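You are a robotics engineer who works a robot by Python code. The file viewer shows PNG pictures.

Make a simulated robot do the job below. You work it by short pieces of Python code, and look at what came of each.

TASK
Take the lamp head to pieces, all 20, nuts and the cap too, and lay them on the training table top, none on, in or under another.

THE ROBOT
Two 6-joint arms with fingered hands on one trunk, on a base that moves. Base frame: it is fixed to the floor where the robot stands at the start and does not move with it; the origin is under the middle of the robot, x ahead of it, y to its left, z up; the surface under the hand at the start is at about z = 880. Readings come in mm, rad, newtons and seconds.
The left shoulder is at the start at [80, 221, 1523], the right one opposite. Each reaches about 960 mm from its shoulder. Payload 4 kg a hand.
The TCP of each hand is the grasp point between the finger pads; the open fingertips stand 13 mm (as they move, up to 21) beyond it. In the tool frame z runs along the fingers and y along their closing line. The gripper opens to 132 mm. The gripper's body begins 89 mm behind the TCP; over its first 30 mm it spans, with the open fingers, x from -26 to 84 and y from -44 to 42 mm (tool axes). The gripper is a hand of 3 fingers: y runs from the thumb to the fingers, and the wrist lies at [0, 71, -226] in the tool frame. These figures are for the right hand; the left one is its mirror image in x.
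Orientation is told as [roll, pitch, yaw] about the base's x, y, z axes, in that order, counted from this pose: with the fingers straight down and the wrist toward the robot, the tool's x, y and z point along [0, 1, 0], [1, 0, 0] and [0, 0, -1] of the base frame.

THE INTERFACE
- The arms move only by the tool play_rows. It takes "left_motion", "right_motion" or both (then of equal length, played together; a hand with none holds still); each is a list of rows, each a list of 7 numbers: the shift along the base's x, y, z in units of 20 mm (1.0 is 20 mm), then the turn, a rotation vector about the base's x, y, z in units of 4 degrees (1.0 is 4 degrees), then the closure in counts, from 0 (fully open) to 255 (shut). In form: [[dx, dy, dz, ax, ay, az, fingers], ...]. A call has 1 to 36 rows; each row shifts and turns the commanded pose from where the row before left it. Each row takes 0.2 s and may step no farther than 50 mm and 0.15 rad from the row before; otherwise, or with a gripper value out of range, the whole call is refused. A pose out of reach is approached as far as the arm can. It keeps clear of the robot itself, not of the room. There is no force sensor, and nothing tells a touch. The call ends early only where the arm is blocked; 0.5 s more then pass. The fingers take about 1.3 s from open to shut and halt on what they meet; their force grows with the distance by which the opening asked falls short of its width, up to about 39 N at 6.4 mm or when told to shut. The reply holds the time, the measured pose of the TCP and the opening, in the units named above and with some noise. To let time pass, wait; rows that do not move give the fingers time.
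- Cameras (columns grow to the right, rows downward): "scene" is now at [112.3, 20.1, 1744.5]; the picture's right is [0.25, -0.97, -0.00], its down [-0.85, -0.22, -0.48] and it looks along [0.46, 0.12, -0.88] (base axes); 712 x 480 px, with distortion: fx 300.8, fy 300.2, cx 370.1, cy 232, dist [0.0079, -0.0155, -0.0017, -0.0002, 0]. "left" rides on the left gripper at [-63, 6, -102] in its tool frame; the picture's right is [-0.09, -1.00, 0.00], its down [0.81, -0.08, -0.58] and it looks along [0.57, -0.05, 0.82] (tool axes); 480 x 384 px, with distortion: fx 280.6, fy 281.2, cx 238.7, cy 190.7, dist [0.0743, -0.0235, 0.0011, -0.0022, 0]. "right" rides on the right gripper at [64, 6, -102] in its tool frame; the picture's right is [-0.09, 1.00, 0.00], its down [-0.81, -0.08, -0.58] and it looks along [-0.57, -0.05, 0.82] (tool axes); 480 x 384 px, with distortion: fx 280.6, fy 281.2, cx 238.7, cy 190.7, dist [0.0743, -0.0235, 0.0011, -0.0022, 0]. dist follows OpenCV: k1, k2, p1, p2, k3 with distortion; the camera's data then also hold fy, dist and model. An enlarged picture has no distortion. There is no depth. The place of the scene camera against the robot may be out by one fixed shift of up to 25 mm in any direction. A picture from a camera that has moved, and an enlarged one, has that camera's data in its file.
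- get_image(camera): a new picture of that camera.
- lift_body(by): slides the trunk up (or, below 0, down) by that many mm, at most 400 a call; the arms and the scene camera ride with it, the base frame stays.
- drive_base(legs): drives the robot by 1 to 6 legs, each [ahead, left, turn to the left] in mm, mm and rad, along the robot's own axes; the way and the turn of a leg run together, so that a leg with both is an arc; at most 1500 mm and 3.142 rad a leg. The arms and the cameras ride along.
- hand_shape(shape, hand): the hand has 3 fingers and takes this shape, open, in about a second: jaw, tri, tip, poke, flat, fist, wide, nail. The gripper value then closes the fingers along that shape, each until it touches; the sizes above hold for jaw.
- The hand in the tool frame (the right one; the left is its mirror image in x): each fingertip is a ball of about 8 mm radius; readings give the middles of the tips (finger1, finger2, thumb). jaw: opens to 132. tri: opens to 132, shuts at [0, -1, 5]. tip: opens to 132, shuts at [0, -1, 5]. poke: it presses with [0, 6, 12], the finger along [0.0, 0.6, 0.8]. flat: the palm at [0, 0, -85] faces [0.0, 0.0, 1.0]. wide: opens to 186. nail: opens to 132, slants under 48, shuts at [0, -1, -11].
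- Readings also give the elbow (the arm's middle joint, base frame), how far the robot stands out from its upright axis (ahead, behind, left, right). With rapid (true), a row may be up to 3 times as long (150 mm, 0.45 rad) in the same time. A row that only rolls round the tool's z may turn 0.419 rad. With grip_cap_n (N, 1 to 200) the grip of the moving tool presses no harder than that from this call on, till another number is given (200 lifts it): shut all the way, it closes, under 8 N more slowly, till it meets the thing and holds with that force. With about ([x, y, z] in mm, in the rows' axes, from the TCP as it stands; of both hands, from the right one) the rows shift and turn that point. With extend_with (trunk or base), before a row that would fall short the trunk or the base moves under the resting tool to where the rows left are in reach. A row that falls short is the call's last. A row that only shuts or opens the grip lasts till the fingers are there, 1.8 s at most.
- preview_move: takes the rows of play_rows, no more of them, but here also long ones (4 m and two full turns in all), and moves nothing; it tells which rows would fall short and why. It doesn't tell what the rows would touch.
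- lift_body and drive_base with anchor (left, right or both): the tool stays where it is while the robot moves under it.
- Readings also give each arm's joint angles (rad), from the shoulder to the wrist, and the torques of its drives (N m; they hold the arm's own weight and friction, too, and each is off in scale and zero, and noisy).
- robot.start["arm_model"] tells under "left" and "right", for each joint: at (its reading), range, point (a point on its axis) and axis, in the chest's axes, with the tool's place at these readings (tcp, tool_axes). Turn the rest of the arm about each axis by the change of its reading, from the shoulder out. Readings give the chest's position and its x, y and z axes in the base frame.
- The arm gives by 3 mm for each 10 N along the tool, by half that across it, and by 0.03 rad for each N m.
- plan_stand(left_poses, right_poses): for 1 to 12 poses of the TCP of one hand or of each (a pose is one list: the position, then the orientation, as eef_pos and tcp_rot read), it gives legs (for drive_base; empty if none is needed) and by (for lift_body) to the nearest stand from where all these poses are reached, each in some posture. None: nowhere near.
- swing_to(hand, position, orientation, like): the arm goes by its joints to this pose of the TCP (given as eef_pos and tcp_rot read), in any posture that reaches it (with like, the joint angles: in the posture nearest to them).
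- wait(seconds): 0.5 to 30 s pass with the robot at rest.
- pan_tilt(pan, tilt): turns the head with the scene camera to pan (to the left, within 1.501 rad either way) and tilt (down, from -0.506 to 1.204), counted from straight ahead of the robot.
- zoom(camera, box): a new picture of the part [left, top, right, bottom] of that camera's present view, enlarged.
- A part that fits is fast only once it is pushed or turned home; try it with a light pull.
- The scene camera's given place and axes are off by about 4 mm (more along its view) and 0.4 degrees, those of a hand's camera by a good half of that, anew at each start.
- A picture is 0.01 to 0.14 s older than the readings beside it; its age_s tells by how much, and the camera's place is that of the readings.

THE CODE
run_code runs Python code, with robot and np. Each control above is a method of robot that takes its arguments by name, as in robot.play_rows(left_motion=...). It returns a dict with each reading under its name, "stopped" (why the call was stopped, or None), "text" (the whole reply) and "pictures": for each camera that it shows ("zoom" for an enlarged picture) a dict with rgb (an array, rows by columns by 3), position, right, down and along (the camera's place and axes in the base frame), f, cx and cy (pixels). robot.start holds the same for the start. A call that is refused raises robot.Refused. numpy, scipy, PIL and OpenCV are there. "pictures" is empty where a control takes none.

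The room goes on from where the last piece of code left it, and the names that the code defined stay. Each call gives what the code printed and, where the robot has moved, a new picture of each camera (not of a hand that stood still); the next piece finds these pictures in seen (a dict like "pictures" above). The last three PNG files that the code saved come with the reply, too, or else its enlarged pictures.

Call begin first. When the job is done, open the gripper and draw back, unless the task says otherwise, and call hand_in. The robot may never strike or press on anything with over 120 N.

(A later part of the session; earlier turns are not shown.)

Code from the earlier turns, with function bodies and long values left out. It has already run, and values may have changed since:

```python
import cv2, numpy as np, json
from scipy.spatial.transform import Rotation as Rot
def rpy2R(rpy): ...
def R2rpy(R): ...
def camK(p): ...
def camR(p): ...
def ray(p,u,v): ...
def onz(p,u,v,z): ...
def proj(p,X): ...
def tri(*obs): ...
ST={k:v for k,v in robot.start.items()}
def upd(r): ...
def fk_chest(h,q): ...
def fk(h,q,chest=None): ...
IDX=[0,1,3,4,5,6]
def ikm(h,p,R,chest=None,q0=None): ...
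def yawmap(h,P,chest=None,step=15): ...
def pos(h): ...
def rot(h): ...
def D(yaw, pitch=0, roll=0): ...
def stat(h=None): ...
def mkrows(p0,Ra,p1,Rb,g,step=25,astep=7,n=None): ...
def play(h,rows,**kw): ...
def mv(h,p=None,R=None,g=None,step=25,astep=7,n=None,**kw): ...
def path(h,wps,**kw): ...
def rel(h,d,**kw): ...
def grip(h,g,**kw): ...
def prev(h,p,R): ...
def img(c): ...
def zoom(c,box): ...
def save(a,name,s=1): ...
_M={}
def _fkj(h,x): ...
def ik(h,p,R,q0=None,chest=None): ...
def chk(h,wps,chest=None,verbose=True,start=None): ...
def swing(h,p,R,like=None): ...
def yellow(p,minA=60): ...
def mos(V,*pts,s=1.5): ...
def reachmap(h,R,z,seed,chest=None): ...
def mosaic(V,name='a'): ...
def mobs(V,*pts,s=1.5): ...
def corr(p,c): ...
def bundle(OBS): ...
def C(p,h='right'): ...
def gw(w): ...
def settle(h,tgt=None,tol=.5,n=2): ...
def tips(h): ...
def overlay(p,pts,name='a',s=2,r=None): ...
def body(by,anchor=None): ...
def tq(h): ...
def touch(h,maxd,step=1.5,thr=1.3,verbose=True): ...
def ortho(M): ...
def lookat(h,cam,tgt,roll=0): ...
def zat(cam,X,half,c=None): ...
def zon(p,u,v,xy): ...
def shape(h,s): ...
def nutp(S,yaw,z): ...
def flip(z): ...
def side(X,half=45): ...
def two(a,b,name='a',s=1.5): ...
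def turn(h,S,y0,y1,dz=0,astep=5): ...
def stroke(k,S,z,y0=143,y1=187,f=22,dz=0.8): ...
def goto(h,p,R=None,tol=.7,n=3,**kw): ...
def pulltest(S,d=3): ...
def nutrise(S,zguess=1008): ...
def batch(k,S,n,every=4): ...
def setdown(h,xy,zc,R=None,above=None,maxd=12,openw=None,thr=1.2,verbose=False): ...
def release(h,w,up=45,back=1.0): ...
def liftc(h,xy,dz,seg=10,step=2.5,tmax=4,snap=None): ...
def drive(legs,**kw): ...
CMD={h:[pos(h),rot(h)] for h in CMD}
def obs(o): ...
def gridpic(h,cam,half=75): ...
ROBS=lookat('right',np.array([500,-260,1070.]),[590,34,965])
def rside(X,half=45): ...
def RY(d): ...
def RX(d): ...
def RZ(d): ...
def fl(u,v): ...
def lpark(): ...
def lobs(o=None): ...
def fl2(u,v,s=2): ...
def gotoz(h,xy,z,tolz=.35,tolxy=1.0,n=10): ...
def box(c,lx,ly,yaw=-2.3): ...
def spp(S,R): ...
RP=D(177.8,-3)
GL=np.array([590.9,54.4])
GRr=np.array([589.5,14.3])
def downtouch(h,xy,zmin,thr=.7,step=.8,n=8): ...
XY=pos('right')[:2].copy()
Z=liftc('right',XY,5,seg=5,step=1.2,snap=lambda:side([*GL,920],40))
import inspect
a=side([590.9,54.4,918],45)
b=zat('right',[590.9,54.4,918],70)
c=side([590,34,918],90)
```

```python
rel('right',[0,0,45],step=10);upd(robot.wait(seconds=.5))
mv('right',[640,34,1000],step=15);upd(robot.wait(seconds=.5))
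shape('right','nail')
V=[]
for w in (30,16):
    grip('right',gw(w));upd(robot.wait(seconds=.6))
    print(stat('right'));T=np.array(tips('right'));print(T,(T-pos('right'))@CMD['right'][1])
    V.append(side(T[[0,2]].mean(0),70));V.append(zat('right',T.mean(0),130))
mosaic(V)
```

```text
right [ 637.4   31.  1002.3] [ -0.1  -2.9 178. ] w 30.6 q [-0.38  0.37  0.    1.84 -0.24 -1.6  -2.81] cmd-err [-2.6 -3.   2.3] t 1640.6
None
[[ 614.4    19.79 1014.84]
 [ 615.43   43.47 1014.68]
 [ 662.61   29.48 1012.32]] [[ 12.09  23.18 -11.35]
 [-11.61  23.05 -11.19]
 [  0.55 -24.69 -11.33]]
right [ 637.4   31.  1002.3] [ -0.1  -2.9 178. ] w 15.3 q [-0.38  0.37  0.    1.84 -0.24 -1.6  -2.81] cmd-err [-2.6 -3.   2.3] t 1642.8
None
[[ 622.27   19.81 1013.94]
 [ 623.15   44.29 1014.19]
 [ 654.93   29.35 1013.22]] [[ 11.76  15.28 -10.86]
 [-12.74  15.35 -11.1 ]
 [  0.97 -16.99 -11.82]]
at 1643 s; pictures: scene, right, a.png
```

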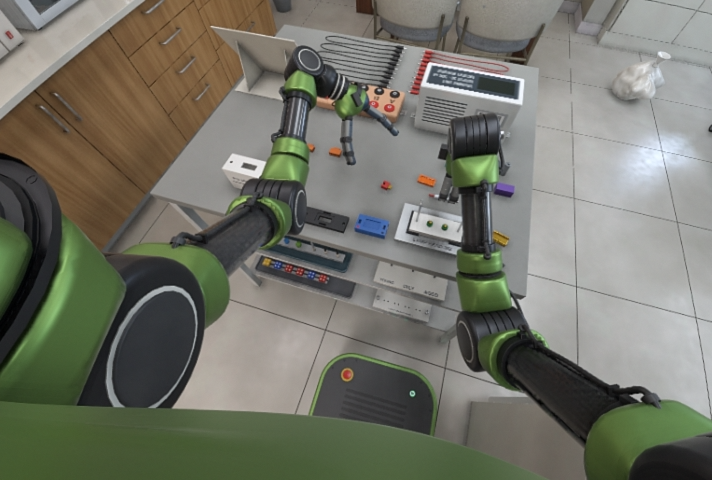

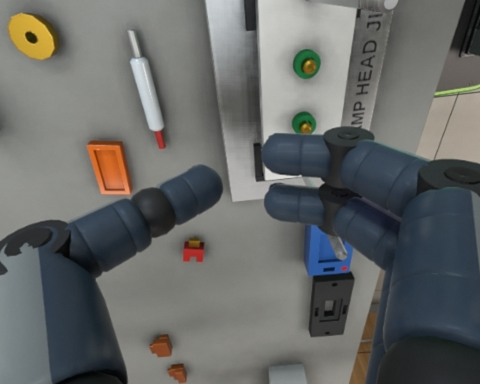

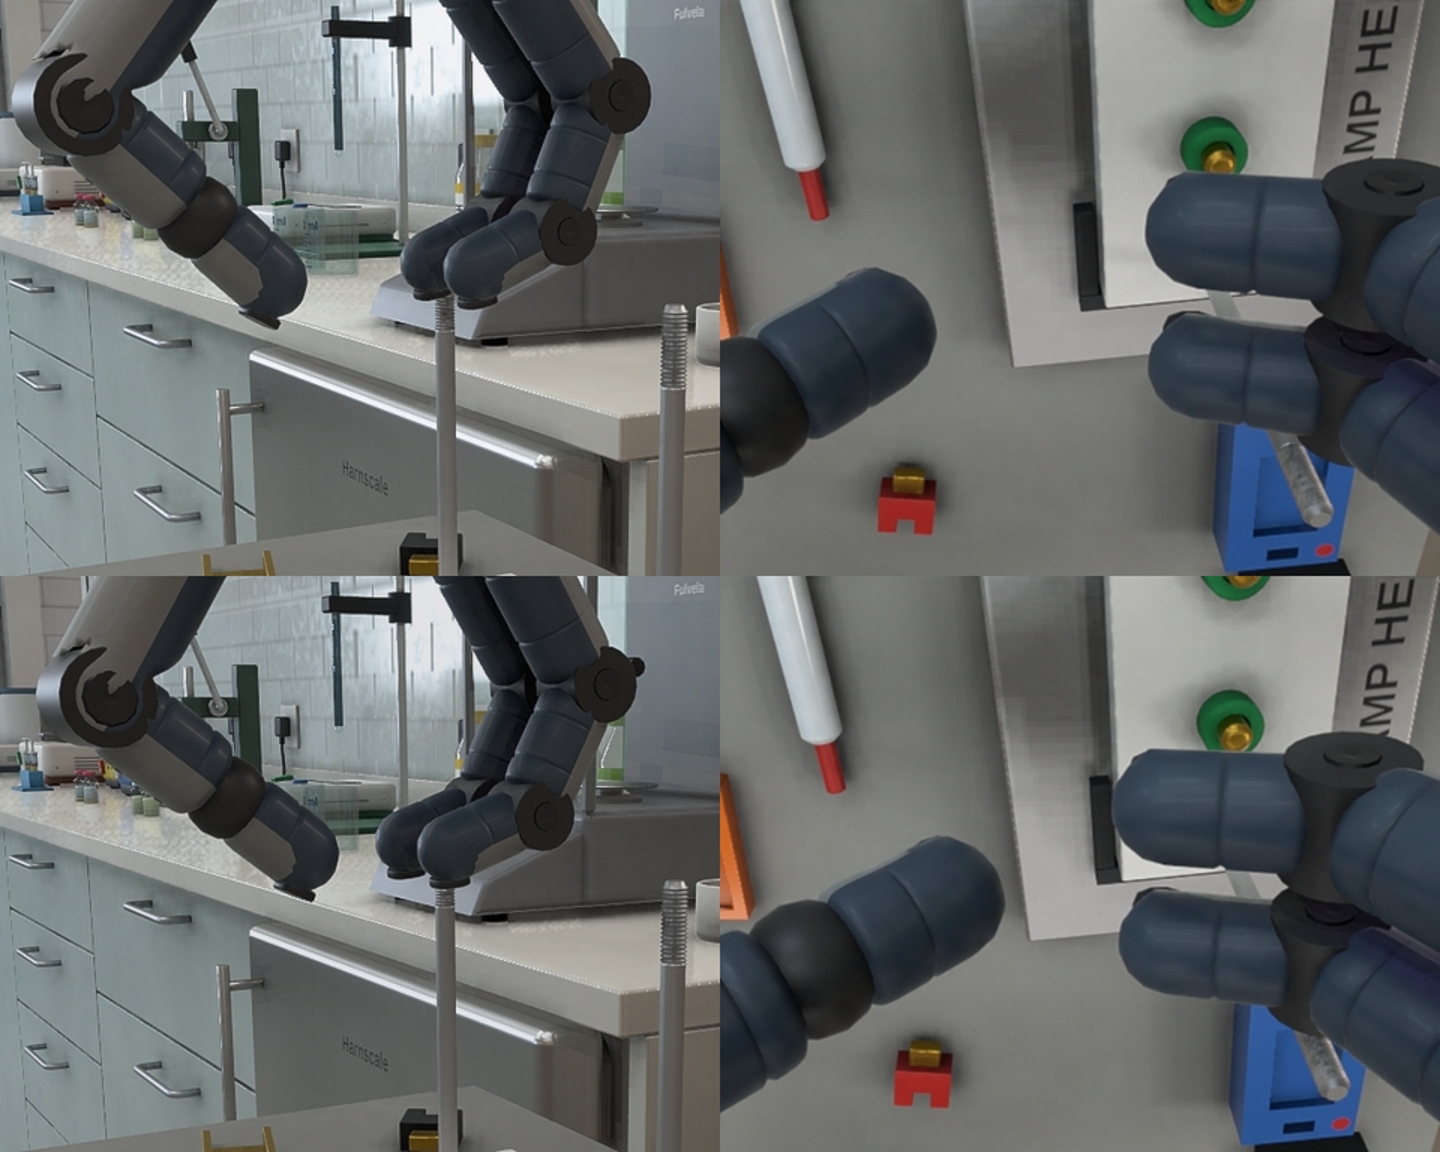

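```python
shape('right','jaw');grip('right',gw(20))
mv('right',[640,34,985],step=15);upd(robot.wait(seconds=.6))
print(stat('right'));T=np.array(tips('right'));print((T-pos('right'))@CMD['right'][1])
HP=img('left');HPp=pos('right').copy();HPR=D(*[178,-2.9]);print(HP['position'],HP['along'])
HZ=zat('left',pos('right')+[0,0,45],150)
save(HZ['rgb'],'a',2)
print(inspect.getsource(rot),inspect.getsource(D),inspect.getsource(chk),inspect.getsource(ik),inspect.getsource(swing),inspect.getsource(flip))
```

```text
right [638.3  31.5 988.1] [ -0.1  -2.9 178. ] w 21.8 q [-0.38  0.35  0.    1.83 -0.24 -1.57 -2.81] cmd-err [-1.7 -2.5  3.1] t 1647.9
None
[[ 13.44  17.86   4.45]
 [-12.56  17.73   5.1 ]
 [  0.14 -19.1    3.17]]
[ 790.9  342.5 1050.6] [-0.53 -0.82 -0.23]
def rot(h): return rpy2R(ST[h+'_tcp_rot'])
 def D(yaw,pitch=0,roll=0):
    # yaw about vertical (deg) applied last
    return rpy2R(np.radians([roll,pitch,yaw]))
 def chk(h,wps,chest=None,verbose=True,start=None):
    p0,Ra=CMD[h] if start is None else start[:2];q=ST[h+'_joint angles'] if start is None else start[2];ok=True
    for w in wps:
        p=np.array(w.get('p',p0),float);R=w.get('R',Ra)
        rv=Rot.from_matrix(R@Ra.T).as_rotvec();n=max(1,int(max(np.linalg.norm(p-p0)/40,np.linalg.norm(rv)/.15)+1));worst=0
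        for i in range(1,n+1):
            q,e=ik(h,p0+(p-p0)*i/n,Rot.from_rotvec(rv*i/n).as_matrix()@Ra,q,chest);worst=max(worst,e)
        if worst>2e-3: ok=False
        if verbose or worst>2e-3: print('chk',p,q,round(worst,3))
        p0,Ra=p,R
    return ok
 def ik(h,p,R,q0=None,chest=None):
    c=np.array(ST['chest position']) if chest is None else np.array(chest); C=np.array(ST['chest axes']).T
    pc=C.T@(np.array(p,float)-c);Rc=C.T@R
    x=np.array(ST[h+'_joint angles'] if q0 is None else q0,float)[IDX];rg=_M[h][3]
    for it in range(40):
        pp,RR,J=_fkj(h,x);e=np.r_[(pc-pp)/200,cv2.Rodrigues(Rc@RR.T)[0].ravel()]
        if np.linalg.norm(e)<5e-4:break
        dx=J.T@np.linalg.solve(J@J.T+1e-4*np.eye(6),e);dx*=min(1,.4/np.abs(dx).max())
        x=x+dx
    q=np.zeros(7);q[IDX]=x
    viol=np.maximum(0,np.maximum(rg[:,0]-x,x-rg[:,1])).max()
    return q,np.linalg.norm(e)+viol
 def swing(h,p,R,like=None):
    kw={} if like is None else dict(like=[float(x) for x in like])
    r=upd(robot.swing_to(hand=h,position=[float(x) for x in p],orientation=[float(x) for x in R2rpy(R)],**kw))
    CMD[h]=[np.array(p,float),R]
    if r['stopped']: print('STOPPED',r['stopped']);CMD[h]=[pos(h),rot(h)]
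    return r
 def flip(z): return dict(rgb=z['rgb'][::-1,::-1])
at 1648 s; pictures: scene, right, a.png
```

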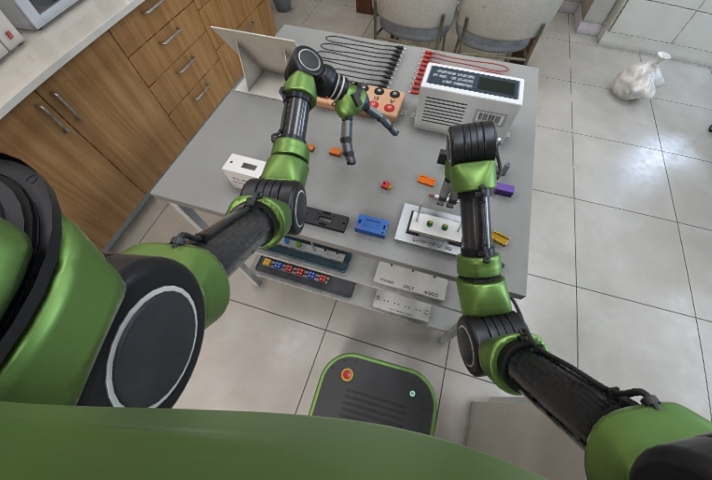

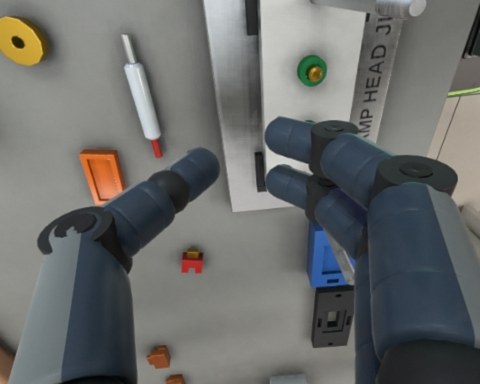

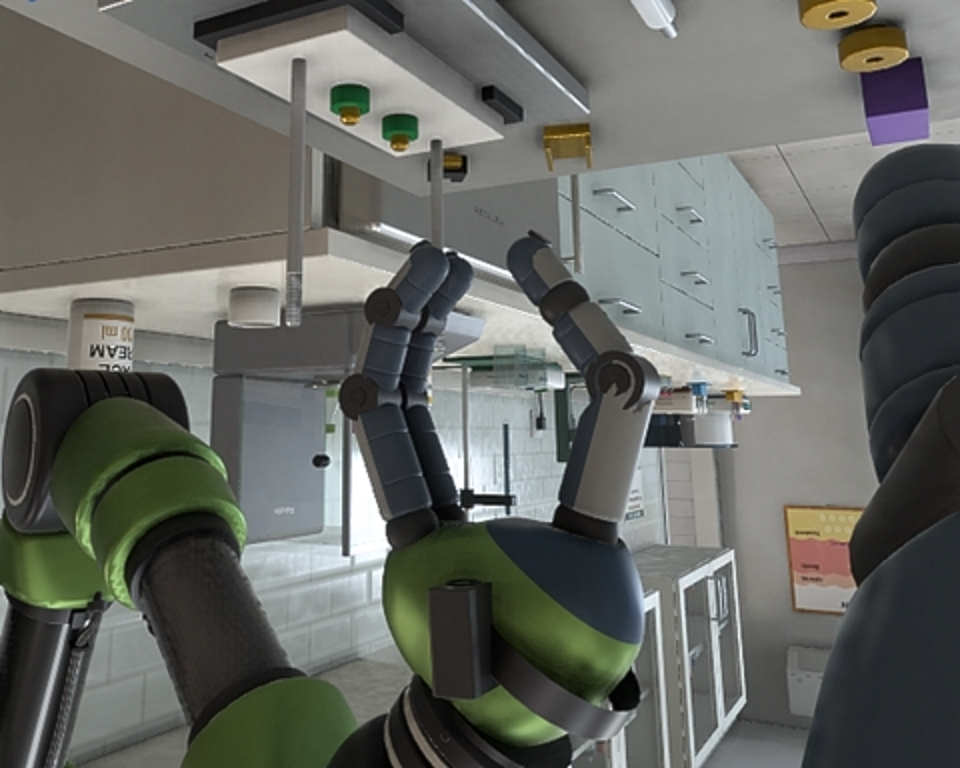

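```python
P=C(HZ,'left');Rh=rot('right');ph=pos('right')
def onplane(u,v,xt):
    o,w=ray(P,u/2-.25,v/2-.25);o=Rh.T@(o-ph);w=Rh.T@w;s=(xt-o[0])/w[0];return o+s*w,s/P['f']/2
for nm,u,v,xt in [('t tip',527,257,0),('t ip',565,303,0),('t kn',615,378,0),('t base',583,535,0),('f tip',428,263,-12),('f dip',388,306,-12),('f pip',367,396,-12),('f mcp',412,535,-12)]:
    print(nm,*onplane(u,v,xt))
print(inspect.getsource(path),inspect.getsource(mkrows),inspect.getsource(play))
print(_M['right'][3],_M['left'][3],ST['left_joint angles'],ST['chest position'])
```

```text
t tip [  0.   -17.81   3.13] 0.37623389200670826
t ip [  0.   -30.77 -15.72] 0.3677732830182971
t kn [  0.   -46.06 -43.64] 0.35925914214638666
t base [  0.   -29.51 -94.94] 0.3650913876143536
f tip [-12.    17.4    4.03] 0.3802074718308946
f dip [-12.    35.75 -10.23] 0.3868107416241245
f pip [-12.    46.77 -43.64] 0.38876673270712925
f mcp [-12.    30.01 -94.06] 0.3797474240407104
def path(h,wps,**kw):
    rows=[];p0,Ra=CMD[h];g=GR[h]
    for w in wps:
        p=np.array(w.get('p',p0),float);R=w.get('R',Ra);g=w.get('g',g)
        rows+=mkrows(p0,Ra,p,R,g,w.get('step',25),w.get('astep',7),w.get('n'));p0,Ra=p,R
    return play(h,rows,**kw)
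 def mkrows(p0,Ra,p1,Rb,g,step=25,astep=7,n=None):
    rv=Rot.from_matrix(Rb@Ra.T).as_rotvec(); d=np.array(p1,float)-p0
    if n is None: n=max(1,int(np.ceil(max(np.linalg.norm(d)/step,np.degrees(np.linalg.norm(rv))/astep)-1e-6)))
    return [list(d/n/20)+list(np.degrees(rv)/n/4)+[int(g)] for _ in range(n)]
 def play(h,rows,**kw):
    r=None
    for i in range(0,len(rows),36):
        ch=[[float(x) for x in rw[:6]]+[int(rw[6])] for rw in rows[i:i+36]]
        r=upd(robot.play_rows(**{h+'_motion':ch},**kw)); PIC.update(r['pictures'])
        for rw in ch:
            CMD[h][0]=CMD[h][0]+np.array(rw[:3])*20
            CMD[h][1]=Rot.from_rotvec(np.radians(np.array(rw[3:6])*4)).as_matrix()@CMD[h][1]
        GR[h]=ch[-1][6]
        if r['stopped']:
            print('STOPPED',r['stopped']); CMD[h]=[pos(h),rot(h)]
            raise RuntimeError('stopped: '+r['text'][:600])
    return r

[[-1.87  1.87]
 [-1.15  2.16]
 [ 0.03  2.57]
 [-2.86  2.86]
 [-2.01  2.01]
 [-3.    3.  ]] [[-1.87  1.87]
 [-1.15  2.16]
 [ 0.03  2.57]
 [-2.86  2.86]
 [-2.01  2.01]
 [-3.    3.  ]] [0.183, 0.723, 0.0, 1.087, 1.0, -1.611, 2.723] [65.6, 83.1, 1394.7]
at 1648 s; pictures: none, as the robot has not moved
```

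```python
def handsph(h,w=20):
    m=1 if h=='right' else -1;d=(w-20)/2;S=[]
    def chain(pts):
        for (a,ra),(b,rb) in zip(pts[:-1],pts[1:]):
            for t in np.linspace(0,1,8): S.append([*(np.array(a)*(1-t)+np.array(b)*t),ra*(1-t)+rb*t])
    chain([((0,-18.5-d,3.5),7.5),((0,-31-d,-16),9.5),((0,-46-d*.7,-44),11),((0,-30,-95),12)]);S.append([0,-46-d*.7,-44,15])
    S.append([0,-23.5-d,9,3.5])
    for x in(-12,12):
        chain([((x,17.5+d,4.5),7.3),((x,36+d,-10),8.5),((x,47+d*.7,-44),9.5),((x,30,-94),10)]);S+= [[x,36+d,-10,10.5],[x,47+d*.7,-44,12]]
    S+=[[0,18,-118,30],[0,-18,-118,30],[64*m,6,-112,22],[0,40,-170,40],[0,71,-226,55]]
    return np.array(S)
def pinchR(h,roll,az,dy=27.5):
    m=1 if h=='right' else -1
    u=np.array([-12*m,dy,0]);u/=np.linalg.norm(u)      # thumb -> low finger
    z=np.array([0,0,1.]);a=RZ(az)@[1,0,0]
    zw=a*np.sin(np.radians(roll))+np.array([0,0,-1.])*np.cos(np.radians(roll))
    uw=RZ(az)@np.array([0,-m,0.])
    return np.array([uw,np.cross(zw,uw),zw]).T@np.array([u,np.cross(z,u),z])
def pmid(h): return np.array([-6 if h=='right' else 6,-.5,4.2])
def segd(P,a,b):
    a=np.array(a,float);b=np.array(b,float);t=np.clip((P-a)@(b-a)/np.dot(b-a,b-a),0,1);return np.linalg.norm(P-a-t[:,None]*(b-a),axis=1)
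def clear(h,R,p,other,w=20):
    S=handsph(h,w);P=S[:,:3]@R.T+p;r=S[:,3];o={}
    o['sL']=(segd(P,[592,89.3,912],[592,89.3,1011])-3-r).min();o['sR']=(segd(P,[588.3,-20.6,912],[588.3,-20.6,1011])-3-r).min()
    if other is not None:
        o['nip']=(segd(P,[*other[:2],912],[*other[:2],923])-4-r).min()
        dd=np.linalg.norm(P[:,:2]-other[:2],axis=1);o['ring']=(np.hypot(np.maximum(dd-8,0),np.maximum(P[:,2]-920.5,0))-r).min()
    far=np.linalg.norm(S[:,:3]-[0,0,4],axis=1)>33
    o['flat']=(P[far,2]-r[far]-912.5).min()
    return {k:round(float(v),1) for k,v in o.items()}
for h,G,O in[('right',GL,GRr),('right',GRr,GL),('left',GRr,GL),('left',GL,GRr)]:
  print(h,G)
  for roll in(35,45,55):
    best=[]
    for az in range(-60,61,5):
        R=pinchR(h,roll,az);p=np.array([*G[:2],921])-R@pmid(h);c=clear(h,R,p,np.array(O))
        best.append((min(v for k,v in c.items() if k!='flat'),az,c))
    best.sort(key=lambda b:-b[0]);print(roll,best[0],best[1][:2],best[2][:2])
```

```text
right [590.9  54.4]
35 (11.4, 35, {'sL': 14.0, 'sR': 11.8, 'nip': 13.5, 'ring': 11.4, 'flat': 10.1}) (10.0, 40) (9.5, 30)
45 (8.3, 30, {'sL': 12.2, 'sR': 8.4, 'nip': 8.4, 'ring': 8.3, 'flat': 7.4}) (8.0, 35) (6.1, 25)
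55 (4.4, 30, {'sL': 11.2, 'sR': 4.4, 'nip': 5.7, 'ring': 6.8, 'flat': 4.4}) (4.4, 35) (3.5, 25)
right [589.5  14.3]
35 (-2.6, -55, {'sL': -2.6, 'sR': -1.7, 'nip': 5.9, 'ring': 5.7, 'flat': 10.1}) (-4.4, -50) (-5.6, 60)
45 (-1.7, 60, {'sL': 56.2, 'sR': -1.7, 'nip': 25.4, 'ring': 21.6, 'flat': 7.4}) (-3.9, -50) (-4.0, -40)
55 (2.5, 60, {'sL': 58.5, 'sR': 2.5, 'nip': 25.5, 'ring': 21.5, 'flat': 4.4}) (0.5, 55) (-1.4, 50)
left [589.5  14.3]
35 (11.5, -40, {'sL': 11.5, 'sR': 14.3, 'nip': 14.0, 'ring': 11.8, 'flat': 10.1}) (9.8, -35) (9.6, -45)
45 (8.6, -35, {'sL': 8.6, 'sR': 12.7, 'nip': 8.9, 'ring': 8.6, 'flat': 7.4}) (7.6, -40) (6.5, -30)
55 (4.6, -40, {'sL': 4.6, 'sR': 13.6, 'nip': 8.7, 'ring': 8.9, 'flat': 4.4}) (4.5, 60) (4.3, -35)
left [590.9  54.4]
35 (-2.4, 50, {'sL': -2.4, 'sR': -1.8, 'nip': 5.4, 'ring': 5.4, 'flat': 10.1}) (-5.0, 45) (-7.3, 55)
45 (-3.5, -60, {'sL': -3.5, 'sR': 57.4, 'nip': 24.3, 'ring': 20.3, 'flat': 7.4}) (-4.2, 45) (-4.3, 40)
55 (1.0, -60, {'sL': 1.0, 'sR': 57.4, 'nip': 24.2, 'ring': 20.2, 'flat': 4.4}) (-1.0, -55) (-2.2, -50)
at 1648 s; pictures: none, as the robot has not moved
```

```python
RGR=pinchR('right',48,30);PGR=np.array([*GL,921])-RGR@pmid('right')
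RGL=pinchR('left',48,-36);PGL=np.array([*GRr,921])-RGL@pmid('left')
print(PGR,np.degrees(R2rpy(RGR)),PGR+RGR@[0,71,-226]);print(PGL,np.degrees(R2rpy(RGL)),PGL+RGL@[0,71,-226])
rng=np.random.default_rng(0)
def sols(h,p,R):
    out=[]
    for i in range(40):
        q0=np.zeros(7);rg=_M[h][3];q0[IDX]=rng.uniform(rg[:,0],rg[:,1]);q,e=ik(h,p,R,q0)
        if e<2e-3 and not any(np.abs(q-o).max()<.05 for o in out): out.append(q)
    return out
for nm,h,p,R in[('R',"right",PGR,RGR),('Rup',"right",PGR+[-40,-20,100],RGR),('Rplace','right',[700,-100,889],RGR),('Rplace2','right',[650,180,889],RGR),('L','left',PGL,RGL),('Lpl','left',[650,180,889],RGL),('Lpl','left',[715,250,889],RGL)]:
    print(nm,sols(h,p,R))
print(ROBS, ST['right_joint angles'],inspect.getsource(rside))
```

```text
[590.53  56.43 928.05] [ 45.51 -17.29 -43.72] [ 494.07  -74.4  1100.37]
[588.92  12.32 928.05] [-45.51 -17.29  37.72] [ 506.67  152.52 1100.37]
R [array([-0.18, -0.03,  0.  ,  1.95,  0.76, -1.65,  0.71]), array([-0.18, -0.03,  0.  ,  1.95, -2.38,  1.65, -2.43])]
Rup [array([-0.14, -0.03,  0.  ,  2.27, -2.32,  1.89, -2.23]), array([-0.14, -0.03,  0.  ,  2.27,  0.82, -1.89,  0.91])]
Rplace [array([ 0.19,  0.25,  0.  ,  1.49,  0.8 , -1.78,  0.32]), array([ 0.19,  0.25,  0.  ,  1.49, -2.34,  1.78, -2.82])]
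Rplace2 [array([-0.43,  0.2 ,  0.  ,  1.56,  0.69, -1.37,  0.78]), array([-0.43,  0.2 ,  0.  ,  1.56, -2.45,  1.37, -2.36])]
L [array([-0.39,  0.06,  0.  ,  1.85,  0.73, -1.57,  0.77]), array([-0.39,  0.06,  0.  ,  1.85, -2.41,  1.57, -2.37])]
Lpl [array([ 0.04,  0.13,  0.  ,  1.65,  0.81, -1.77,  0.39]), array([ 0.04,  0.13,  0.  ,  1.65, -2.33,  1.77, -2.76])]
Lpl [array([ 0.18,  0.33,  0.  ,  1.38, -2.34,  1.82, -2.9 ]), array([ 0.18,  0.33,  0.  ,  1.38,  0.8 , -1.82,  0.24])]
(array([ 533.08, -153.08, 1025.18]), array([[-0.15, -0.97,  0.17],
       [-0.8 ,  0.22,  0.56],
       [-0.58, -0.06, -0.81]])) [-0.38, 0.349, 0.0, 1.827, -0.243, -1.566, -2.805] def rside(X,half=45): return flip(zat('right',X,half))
at 1648 s; pictures: none, as the robot has not moved
```

```python
aR=RZ(30)@[1,0,0]
w=[dict(p=[640,34,1075]),dict(p=[590,0,1085],R=D(90)),dict(p=[570,0,1085],R=D(0)),dict(p=PGR-aR*80+[0,0,130],R=RGR),dict(p=PGR-aR*80+[0,0,50]),dict(p=PGR-aR*30+[0,0,20],step=12)]
print(chk('right',w))
for a,b in[(w[3]['p'],w[4]['p']),(w[4]['p'],w[5]['p']),(w[5]['p'],PGR+[0,0,15])]:
    print([min(v for k,v in clear('right',RGR,a+(b-a)*t,np.array(GRr),22).items()) for t in np.linspace(0,1,6)])
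if chk('right',w,verbose=False):
    path('right',w);upd(robot.wait(seconds=.6));stat('right')
    save(side([590,45,935],90)['rgb'],'a',2)
```

```text
chk [ 640.   34. 1075.] [-0.38  0.49  0.    1.88 -0.25 -1.77 -2.85] 0.0
chk [ 590.    0. 1085.] [-0.44  0.55  0.    1.81 -1.03 -2.39 -1.91] 0.387
chk [ 570.    0. 1085.] [-0.27  0.6   0.    1.71  0.87 -2.92  1.07] 0.993
chk [ 521.25   16.43 1058.05] [-0.09 -0.06  0.    2.4   0.88 -2.    0.97] 0.815
chk [521.25  16.43 978.05] [-0.09 -0.19  0.    2.26  0.81 -1.81  0.75] 0.0
chk [564.55  41.43 948.05] [-0.15 -0.09  0.    2.07  0.78 -1.71  0.73] 0.0
False
[61.3, 52.4, 44.0, 39.1, 34.4, 33.6]
[33.6, 28.0, 22.8, 17.0, 13.7, 9.0]
[9.0, 5.2, 2.8, 2.1, 3.5, 6.6]
chk [ 590.    0. 1085.] [-0.44  0.55  0.    1.81 -1.03 -2.39 -1.91] 0.387
chk [ 570.    0. 1085.] [-0.27  0.6   0.    1.71  0.87 -2.92  1.07] 0.993
chk [ 521.25   16.43 1058.05] [-0.09 -0.06  0.    2.4   0.88 -2.    0.97] 0.815
at 1648 s; pictures: none, as the robot has not moved
```

```python
def fkw(h,q):
    c=np.array(ST['chest position']);Cc=np.array(ST['chest axes']).T
    pp,RR,J=_fkj(h,np.array(q)[IDX]);return c+Cc@pp,Cc@RR
def jwps(h,qa,qb,n=10):
    return [dict(zip(('p','R'),fkw(h,qa+(qb-qa)*t))) for t in np.linspace(0,1,n+1)[1:]]
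qa,_=ik('right',[640,34,1060],CMD['right'][1]);pb=PGR-aR*60+[0,0,105];qb,e=ik('right',pb,RGR,[-.1,-.1,0,2.3,.85,-1.9,.9]);print(qa,qb,e)
W_=jwps('right',qa,qb)
for x in W_:
    S=handsph('right');Pp=S[:,:3]@x['R'].T+x['p'];print(x['p'],round((Pp[:,2]-S[:,3]).min()),min(v for k,v in clear('right',x['R'],x['p'],None).items()),round(Pp[:,1].max()))
for a,b in[(PGR-aR*60+[0,0,105],PGR-aR*60+[0,0,45]),(PGR-aR*60+[0,0,45],PGR+[0,0,25]),(PGR+[0,0,25],PGR)]:
    print([min(v for k,v in clear('right',RGR,a+(b-a)*t,np.array(GRr),22).items()) for t in np.linspace(0,1,8)])
```

```text
[-0.38  0.47  0.    1.87 -0.25 -1.73 -2.84] [-0.12 -0.06  0.    2.31  0.84 -1.92  0.91] 1.5744213843499247e-06
[ 622.39   67.78 1050.59] 1035 34.5 85
[ 611.14   96.32 1053.31] 1035 29.8 115
[ 606.25  115.61 1063.82] 1042 41.3 133
[ 606.38  123.5  1076.82] 1050 43.8 137
[ 608.99  119.95 1087.17] 1048 40.9 135
[ 610.59  106.76 1090.91] 1045 40.8 121
[ 607.36   87.14 1086.04] 1043 41.6 99
[ 595.77   64.91 1072.85] 1039 36.2 75
[ 573.22   43.72 1053.82] 1033 42.3 59
[ 538.58   26.42 1033.04] 1017 35.1 45
[34.6, 29.5, 25.6, 23.3, 22.8, 22.8, 22.8, 22.8]
[22.8, 17.7, 14.4, 12.1, 6.2, 2.5, 2.7, 6.6]
[6.6, 6.6, 6.6, 6.6, 6.6, 6.6, 6.6, 6.2]
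at 1648 s; pictures: none, as the robot has not moved
```

```python
a,b=PGR+[-8,-2,105],PGR+[-3,-1,25]
print([min(v for k,v in clear('right',RGR,a+(b-a)*t,np.array(GRr),22).items()) for t in np.linspace(0,1,8)])
w=[dict(p=[640,34,1060])]+W_+[dict(p=a,R=RGR,step=15)]
assert chk('right',w,verbose=False)
path('right',w);upd(robot.wait(seconds=.6));stat('right')
goto('right',a)
if min(min(v for k,v in clear('right',RGR,a+(b-a)*t,np.array(GRr),22).items()) for t in np.linspace(0,1,8))>5:
    goto('right',b,step=10);stat('right')
save(side([590,45,940],90)['rgb'],'a',2)
```

```text
[20.6, 18.3, 17.6, 15.6, 8.3, 5.1, 5.2, 5.4]
right [ 579.4   52.5 1034.1] [ 45.1 -17.5 -43.6] w 21.8 q [-0.18  0.05  0.    2.21  0.8  -1.89  0.95] cmd-err [-3.1 -1.9  1.1] t 1659.2
right [587.9  56.1 953.3] [ 45.1 -17.5 -43.6] w 21.8 q [-0.19 -0.03  0.    2.03  0.76 -1.71  0.77] cmd-err [-1.6 -2.1  1.3] t 1668.7
at 1669 s; pictures: scene, right, a.png
```

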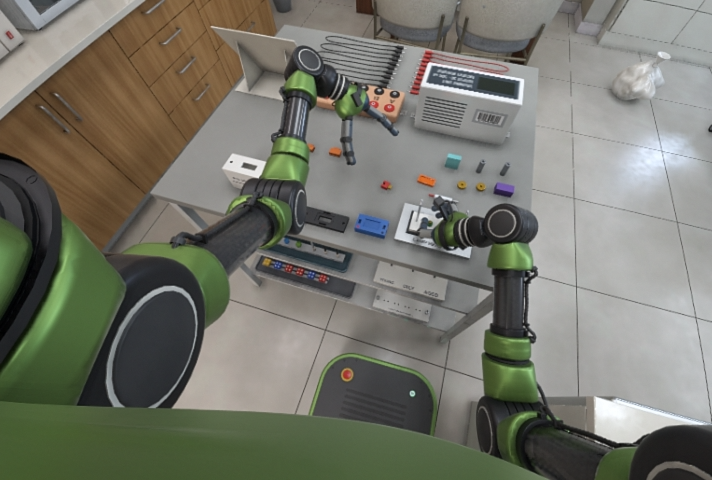

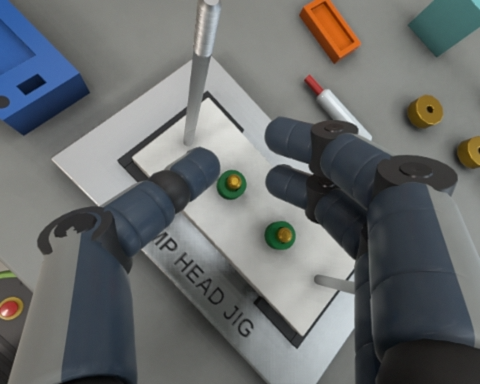

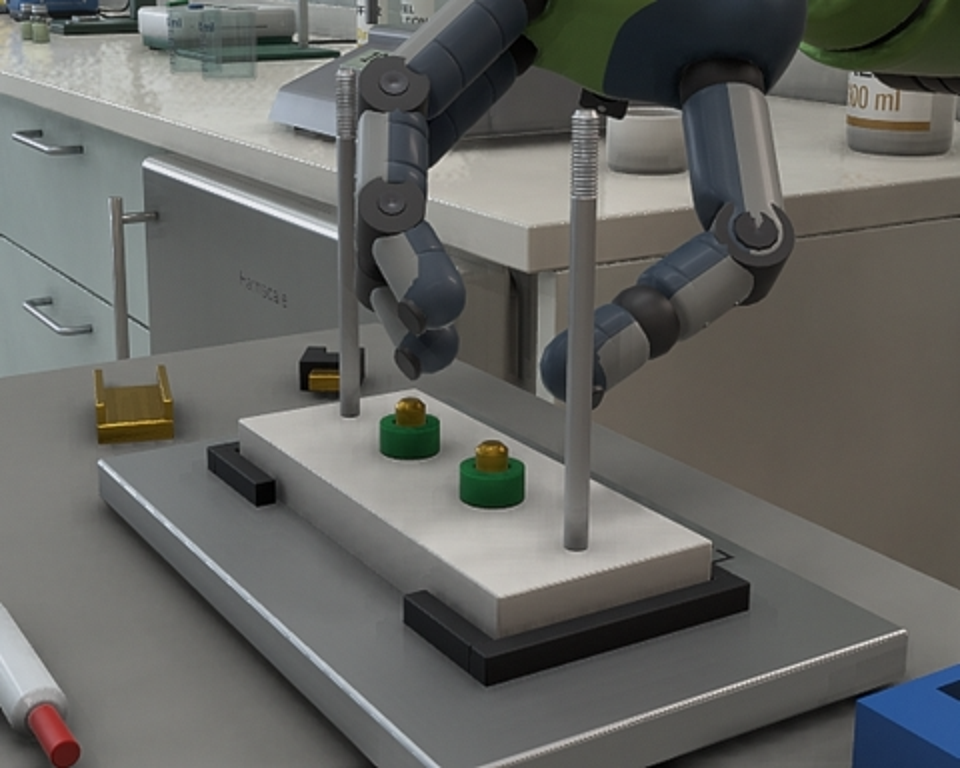

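```python
goto('right',PGR+[0,0,10],step=5);stat('right');print(tips('right'))
def chkring(h,G):
    o='left' if h=='right' else 'right'
    a=zat(h,[*G,922],60);b=zat(o,[*G,925],40)
    T=np.array(tips(h))
    A=overlay(C(a,h),[[*G,927],[*G,920.5]],None,2);B=overlay(C(b,o),np.vstack([[[*G,927],[*G,920.5],[*G,912.5]],T]),None,2)[::-1,::-1]
    save(A,'a');save(B,'b');return a,b
za,zb=chkring('right',GL)
```

```text
right [591.1  58.1 938.8] [ 45.1 -17.5 -43.6] w 21.8 q [-0.19 -0.03  0.    1.99  0.76 -1.67  0.74] cmd-err [-1.9 -1.8  2. ] t 1673.6
[[610.75  56.75 950.26]
 [602.41  40.04 932.17]
 [580.03  71.97 931.04]]
at 1674 s; pictures: scene, right, a.png, b.png
```

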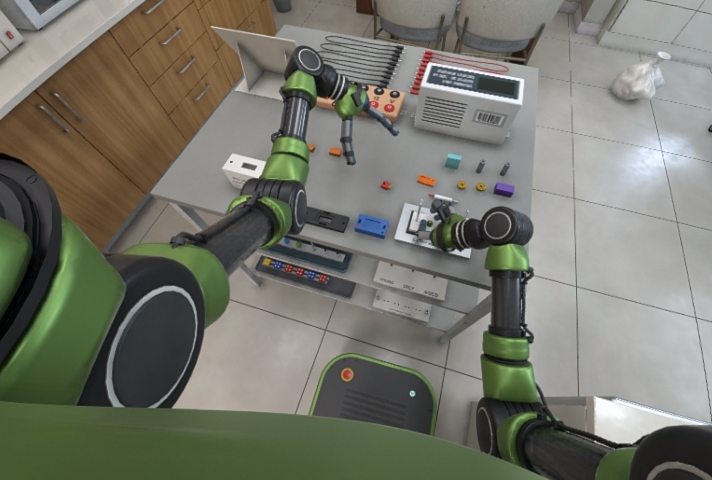

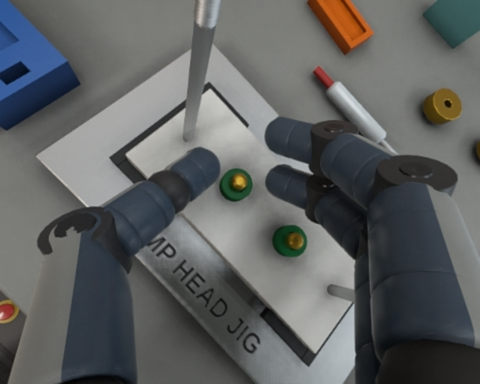

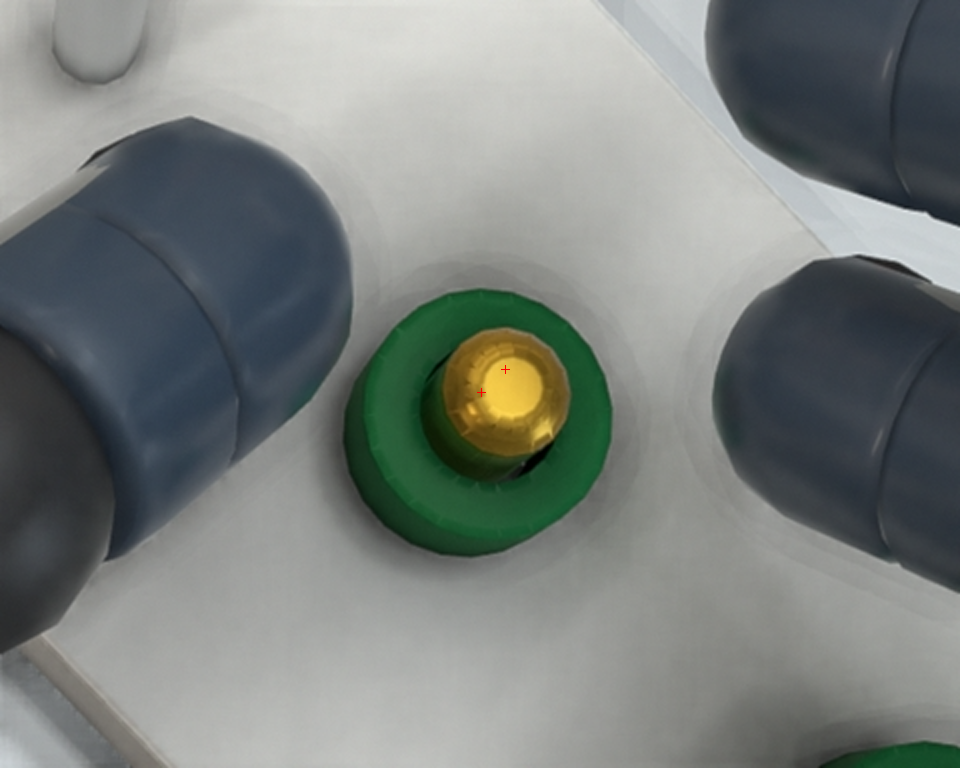

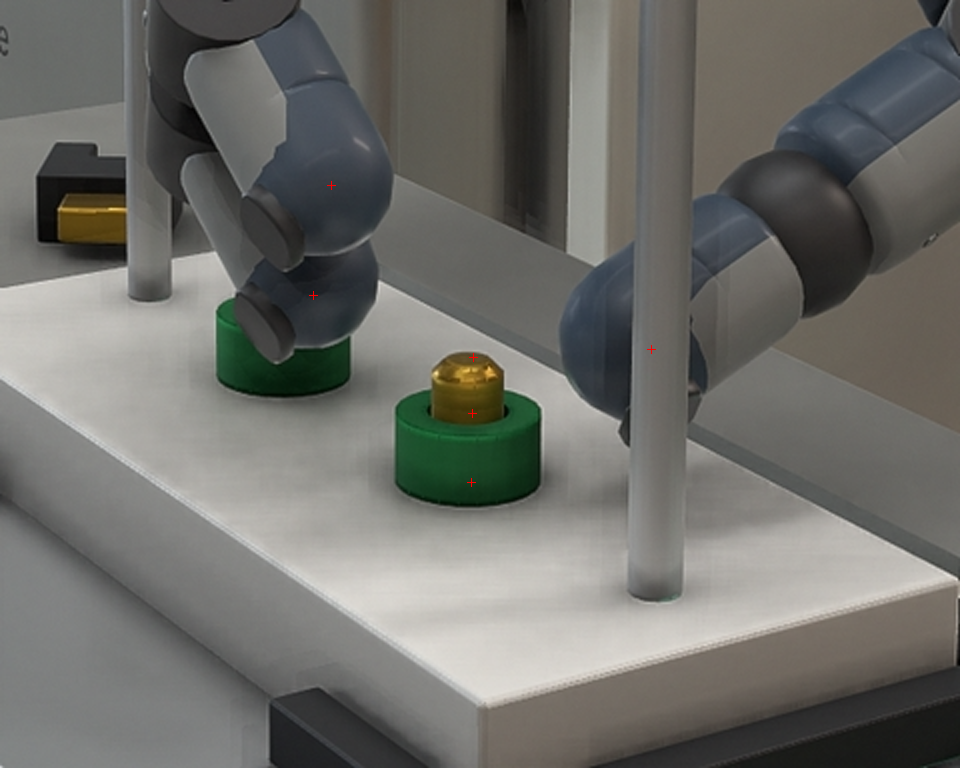

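```python
G2=onz(C(za,'right'),488/2-.25,412/2-.25,920.5);print(G2)
Rm=rot('right');PG2=np.array([*G2[:2],921])-Rm@pmid('right');print(PG2)
gotoz('right',PG2[:2],PG2[2]+5,tolxy=.7);stat('right')
grip('right',gw(17));upd(robot.wait(seconds=.6))
gotoz('right',PG2[:2],PG2[2]+2,tolxy=.7);stat('right');print(tips('right'))
za,zb=chkring('right',G2[:2])
```

```text
[590.29  53.2  920.5 ]
[589.93  55.28 928.03]
right [589.2  54.6 932.9] [ 45.1 -17.5 -43.6] w 21.8 q [-0.19 -0.04  0.    1.98  0.76 -1.66  0.73] cmd-err [-3.1 -4.   1.7] t 1683.1
right [590.8  56.8 930.6] [ 45.4 -17.3 -43.8] w 17.4 q [-0.19 -0.04  0.    1.97  0.76 -1.65  0.72] cmd-err [-1.8 -2.6  3.5] t 1694.4
[[609.32  56.04 940.8 ]
 [601.78  39.75 924.12]
 [580.7   70.13 922.44]]
at 1694 s; pictures: scene, right, a.png, b.png
```

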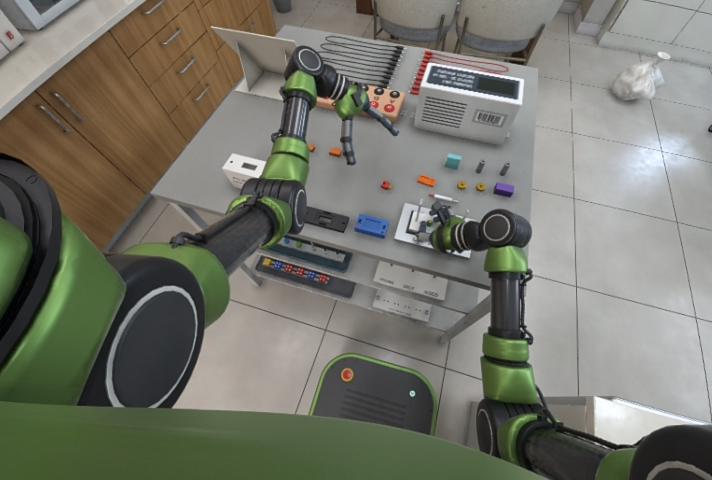

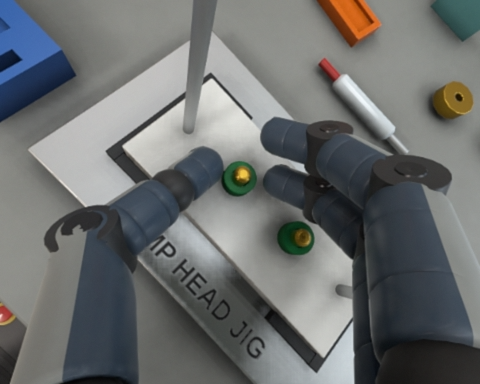

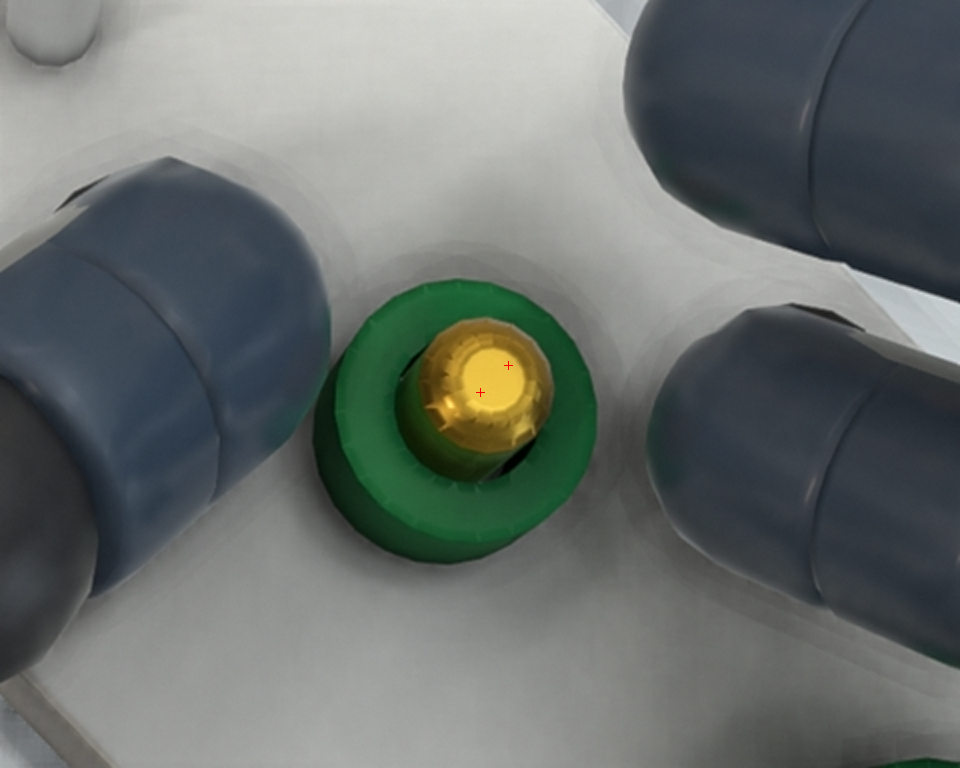

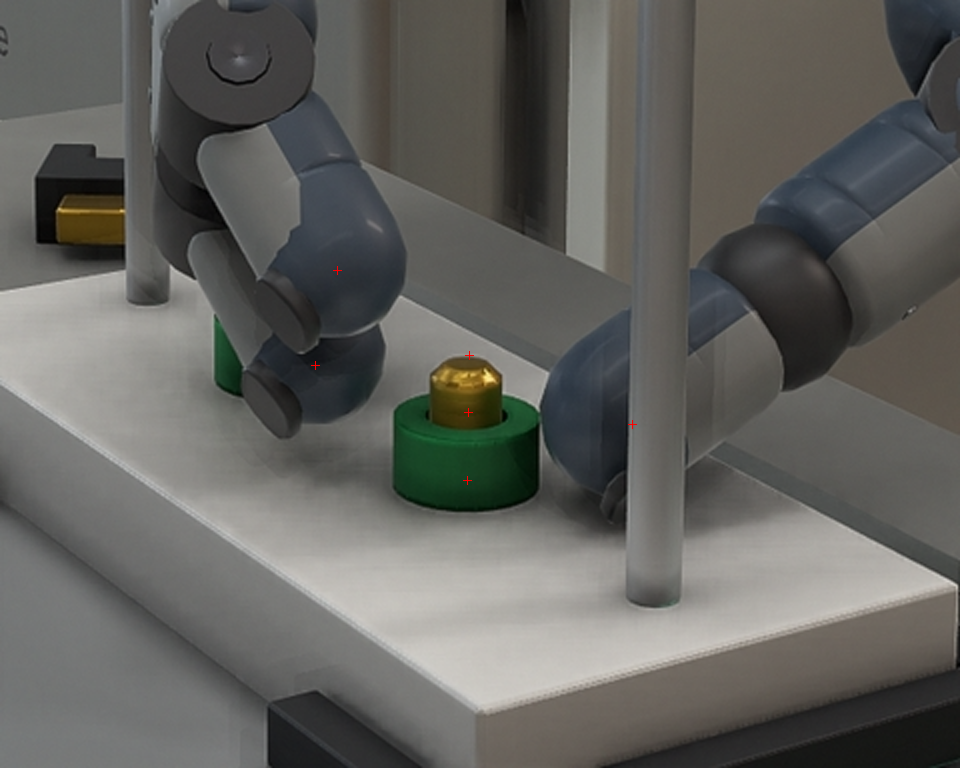

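```python
p0=np.mean([upd(robot.wait(seconds=.5)) and pos('right') for i in range(3)],0);print(p0,tq('right'))
XY=p0[:2]+[-2.07,-.62]
rel('right',[0,0,2.5]);upd(robot.wait(seconds=.5));print(pos('right'),tq('right'))
gotoz('right',XY,p0[2]+1.2,tolz=.5,tolxy=.6,n=6);print(pos('right'),tq('right'))
downtouch('right',XY,p0[2]-2,thr=.7,step=.7,n=6)
za,zb=chkring('right',G2[:2]);print(tips('right'))
```

```text
[591.1   55.73 930.5 ] [-0.63  8.68 -2.48  4.22  0.5  -0.03  0.06]
[590.4  57.7 930.4] [-0.01 10.18 -2.49  6.11  0.73  0.37 -0.03]
[587.5  55.3 930.6] [-0.03 11.34 -2.63  6.72  0.83  0.56 -0.11]
929.5 [589.5  55.3 930.9] 11.56 11.48
928.8 [589.4  55.6 930.6] 10.95 11.48
928.1 [588.5  56.4 929.4] 10.21 11.48
[[607.03  55.71 939.58]
 [599.53  39.39 922.9 ]
 [579.6   68.7  921.16]]
at 1707 s; pictures: scene, a.png, b.png
```

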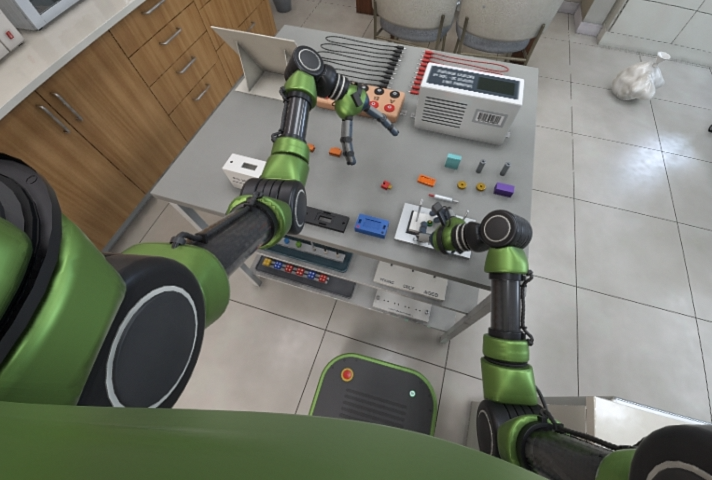

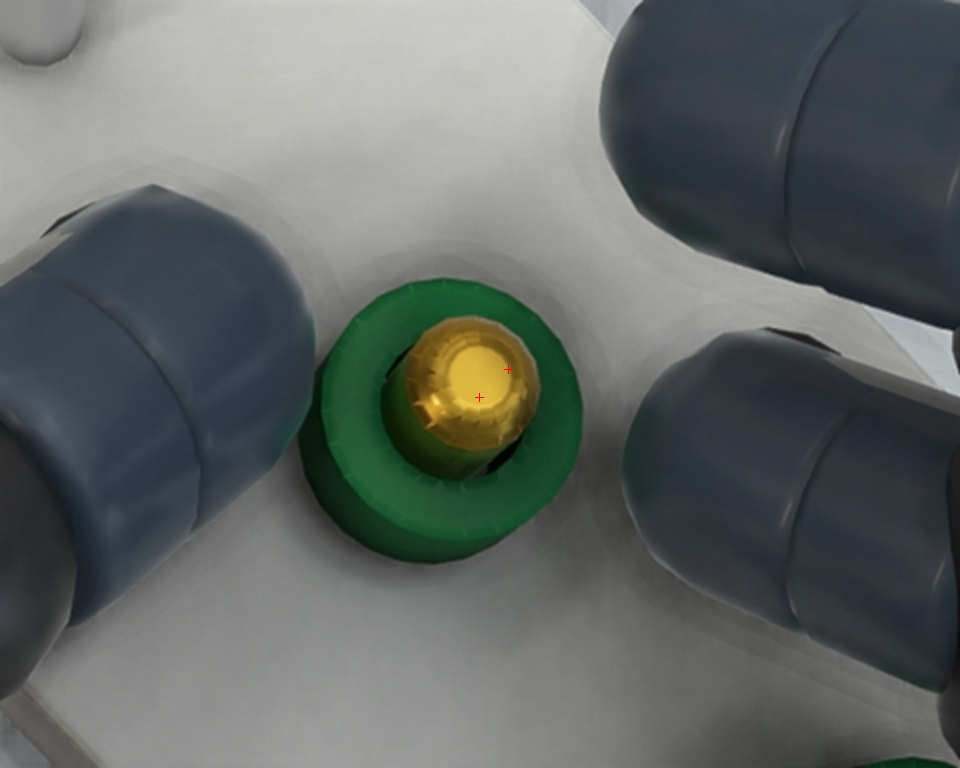

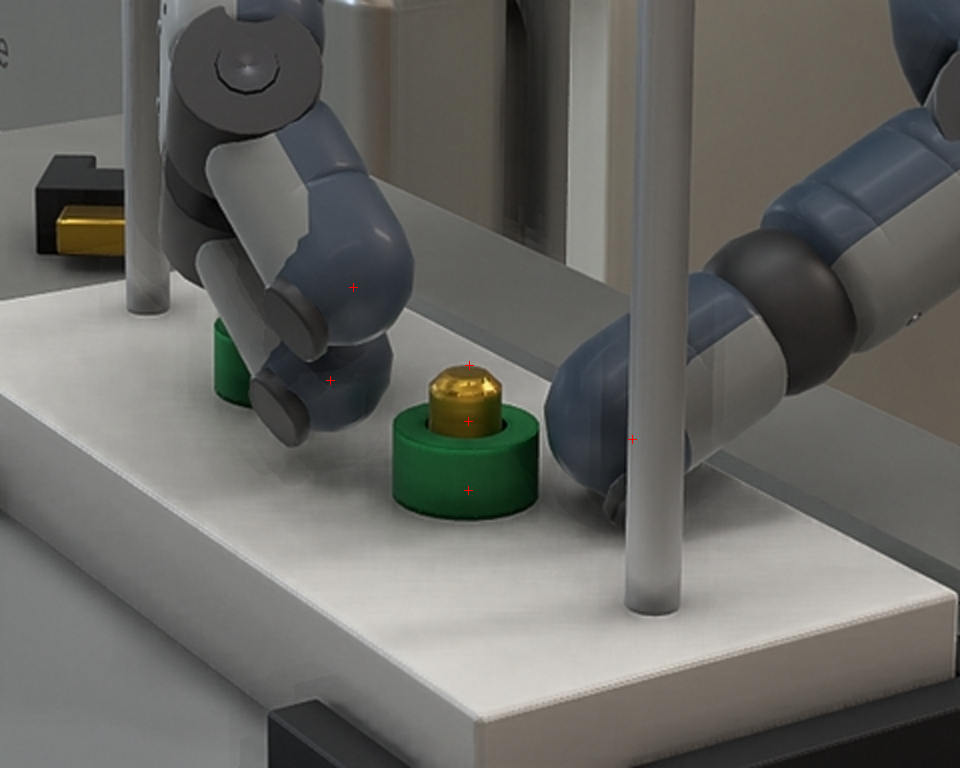

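```python
Tt=np.array(tips('right'))[2]-pos('right');dR=Rot.from_rotvec(aR*np.radians(3)).as_matrix()
mv('right',CMD['right'][0]+Tt-dR@Tt,dR@CMD['right'][1],n=2);upd(robot.wait(seconds=.5));print(pos('right'),tq('right'),tips('right'))
grip('right',255,grip_cap_n=3);upd(robot.wait(seconds=1));stat('right');print(tq('right'),tips('right'))
za,zb=chkring('right',G2[:2])
```

```text
[589.4  55.1 928.4] [-0.06  9.64 -2.54  4.75  0.33  0.08  0.09] [[608.21  53.95 938.01]
 [600.23  38.41 920.82]
 [580.28  67.76 920.98]]
right [588.8  54.6 929.3] [ 46.2 -14.6 -43.7] w 6.4 q [-0.16 -0.04  0.    1.96  0.81 -1.67  0.71] cmd-err [-3.1 -2.6  2. ] t 1710.5
[-0.27  9.29 -2.4   4.51  0.57 -0.05  0.16] [[599.87  60.09 936.51]
 [596.02  42.71 919.78]
 [582.09  65.2  923.27]]
at 1711 s; pictures: scene, right, a.png, b.png
```

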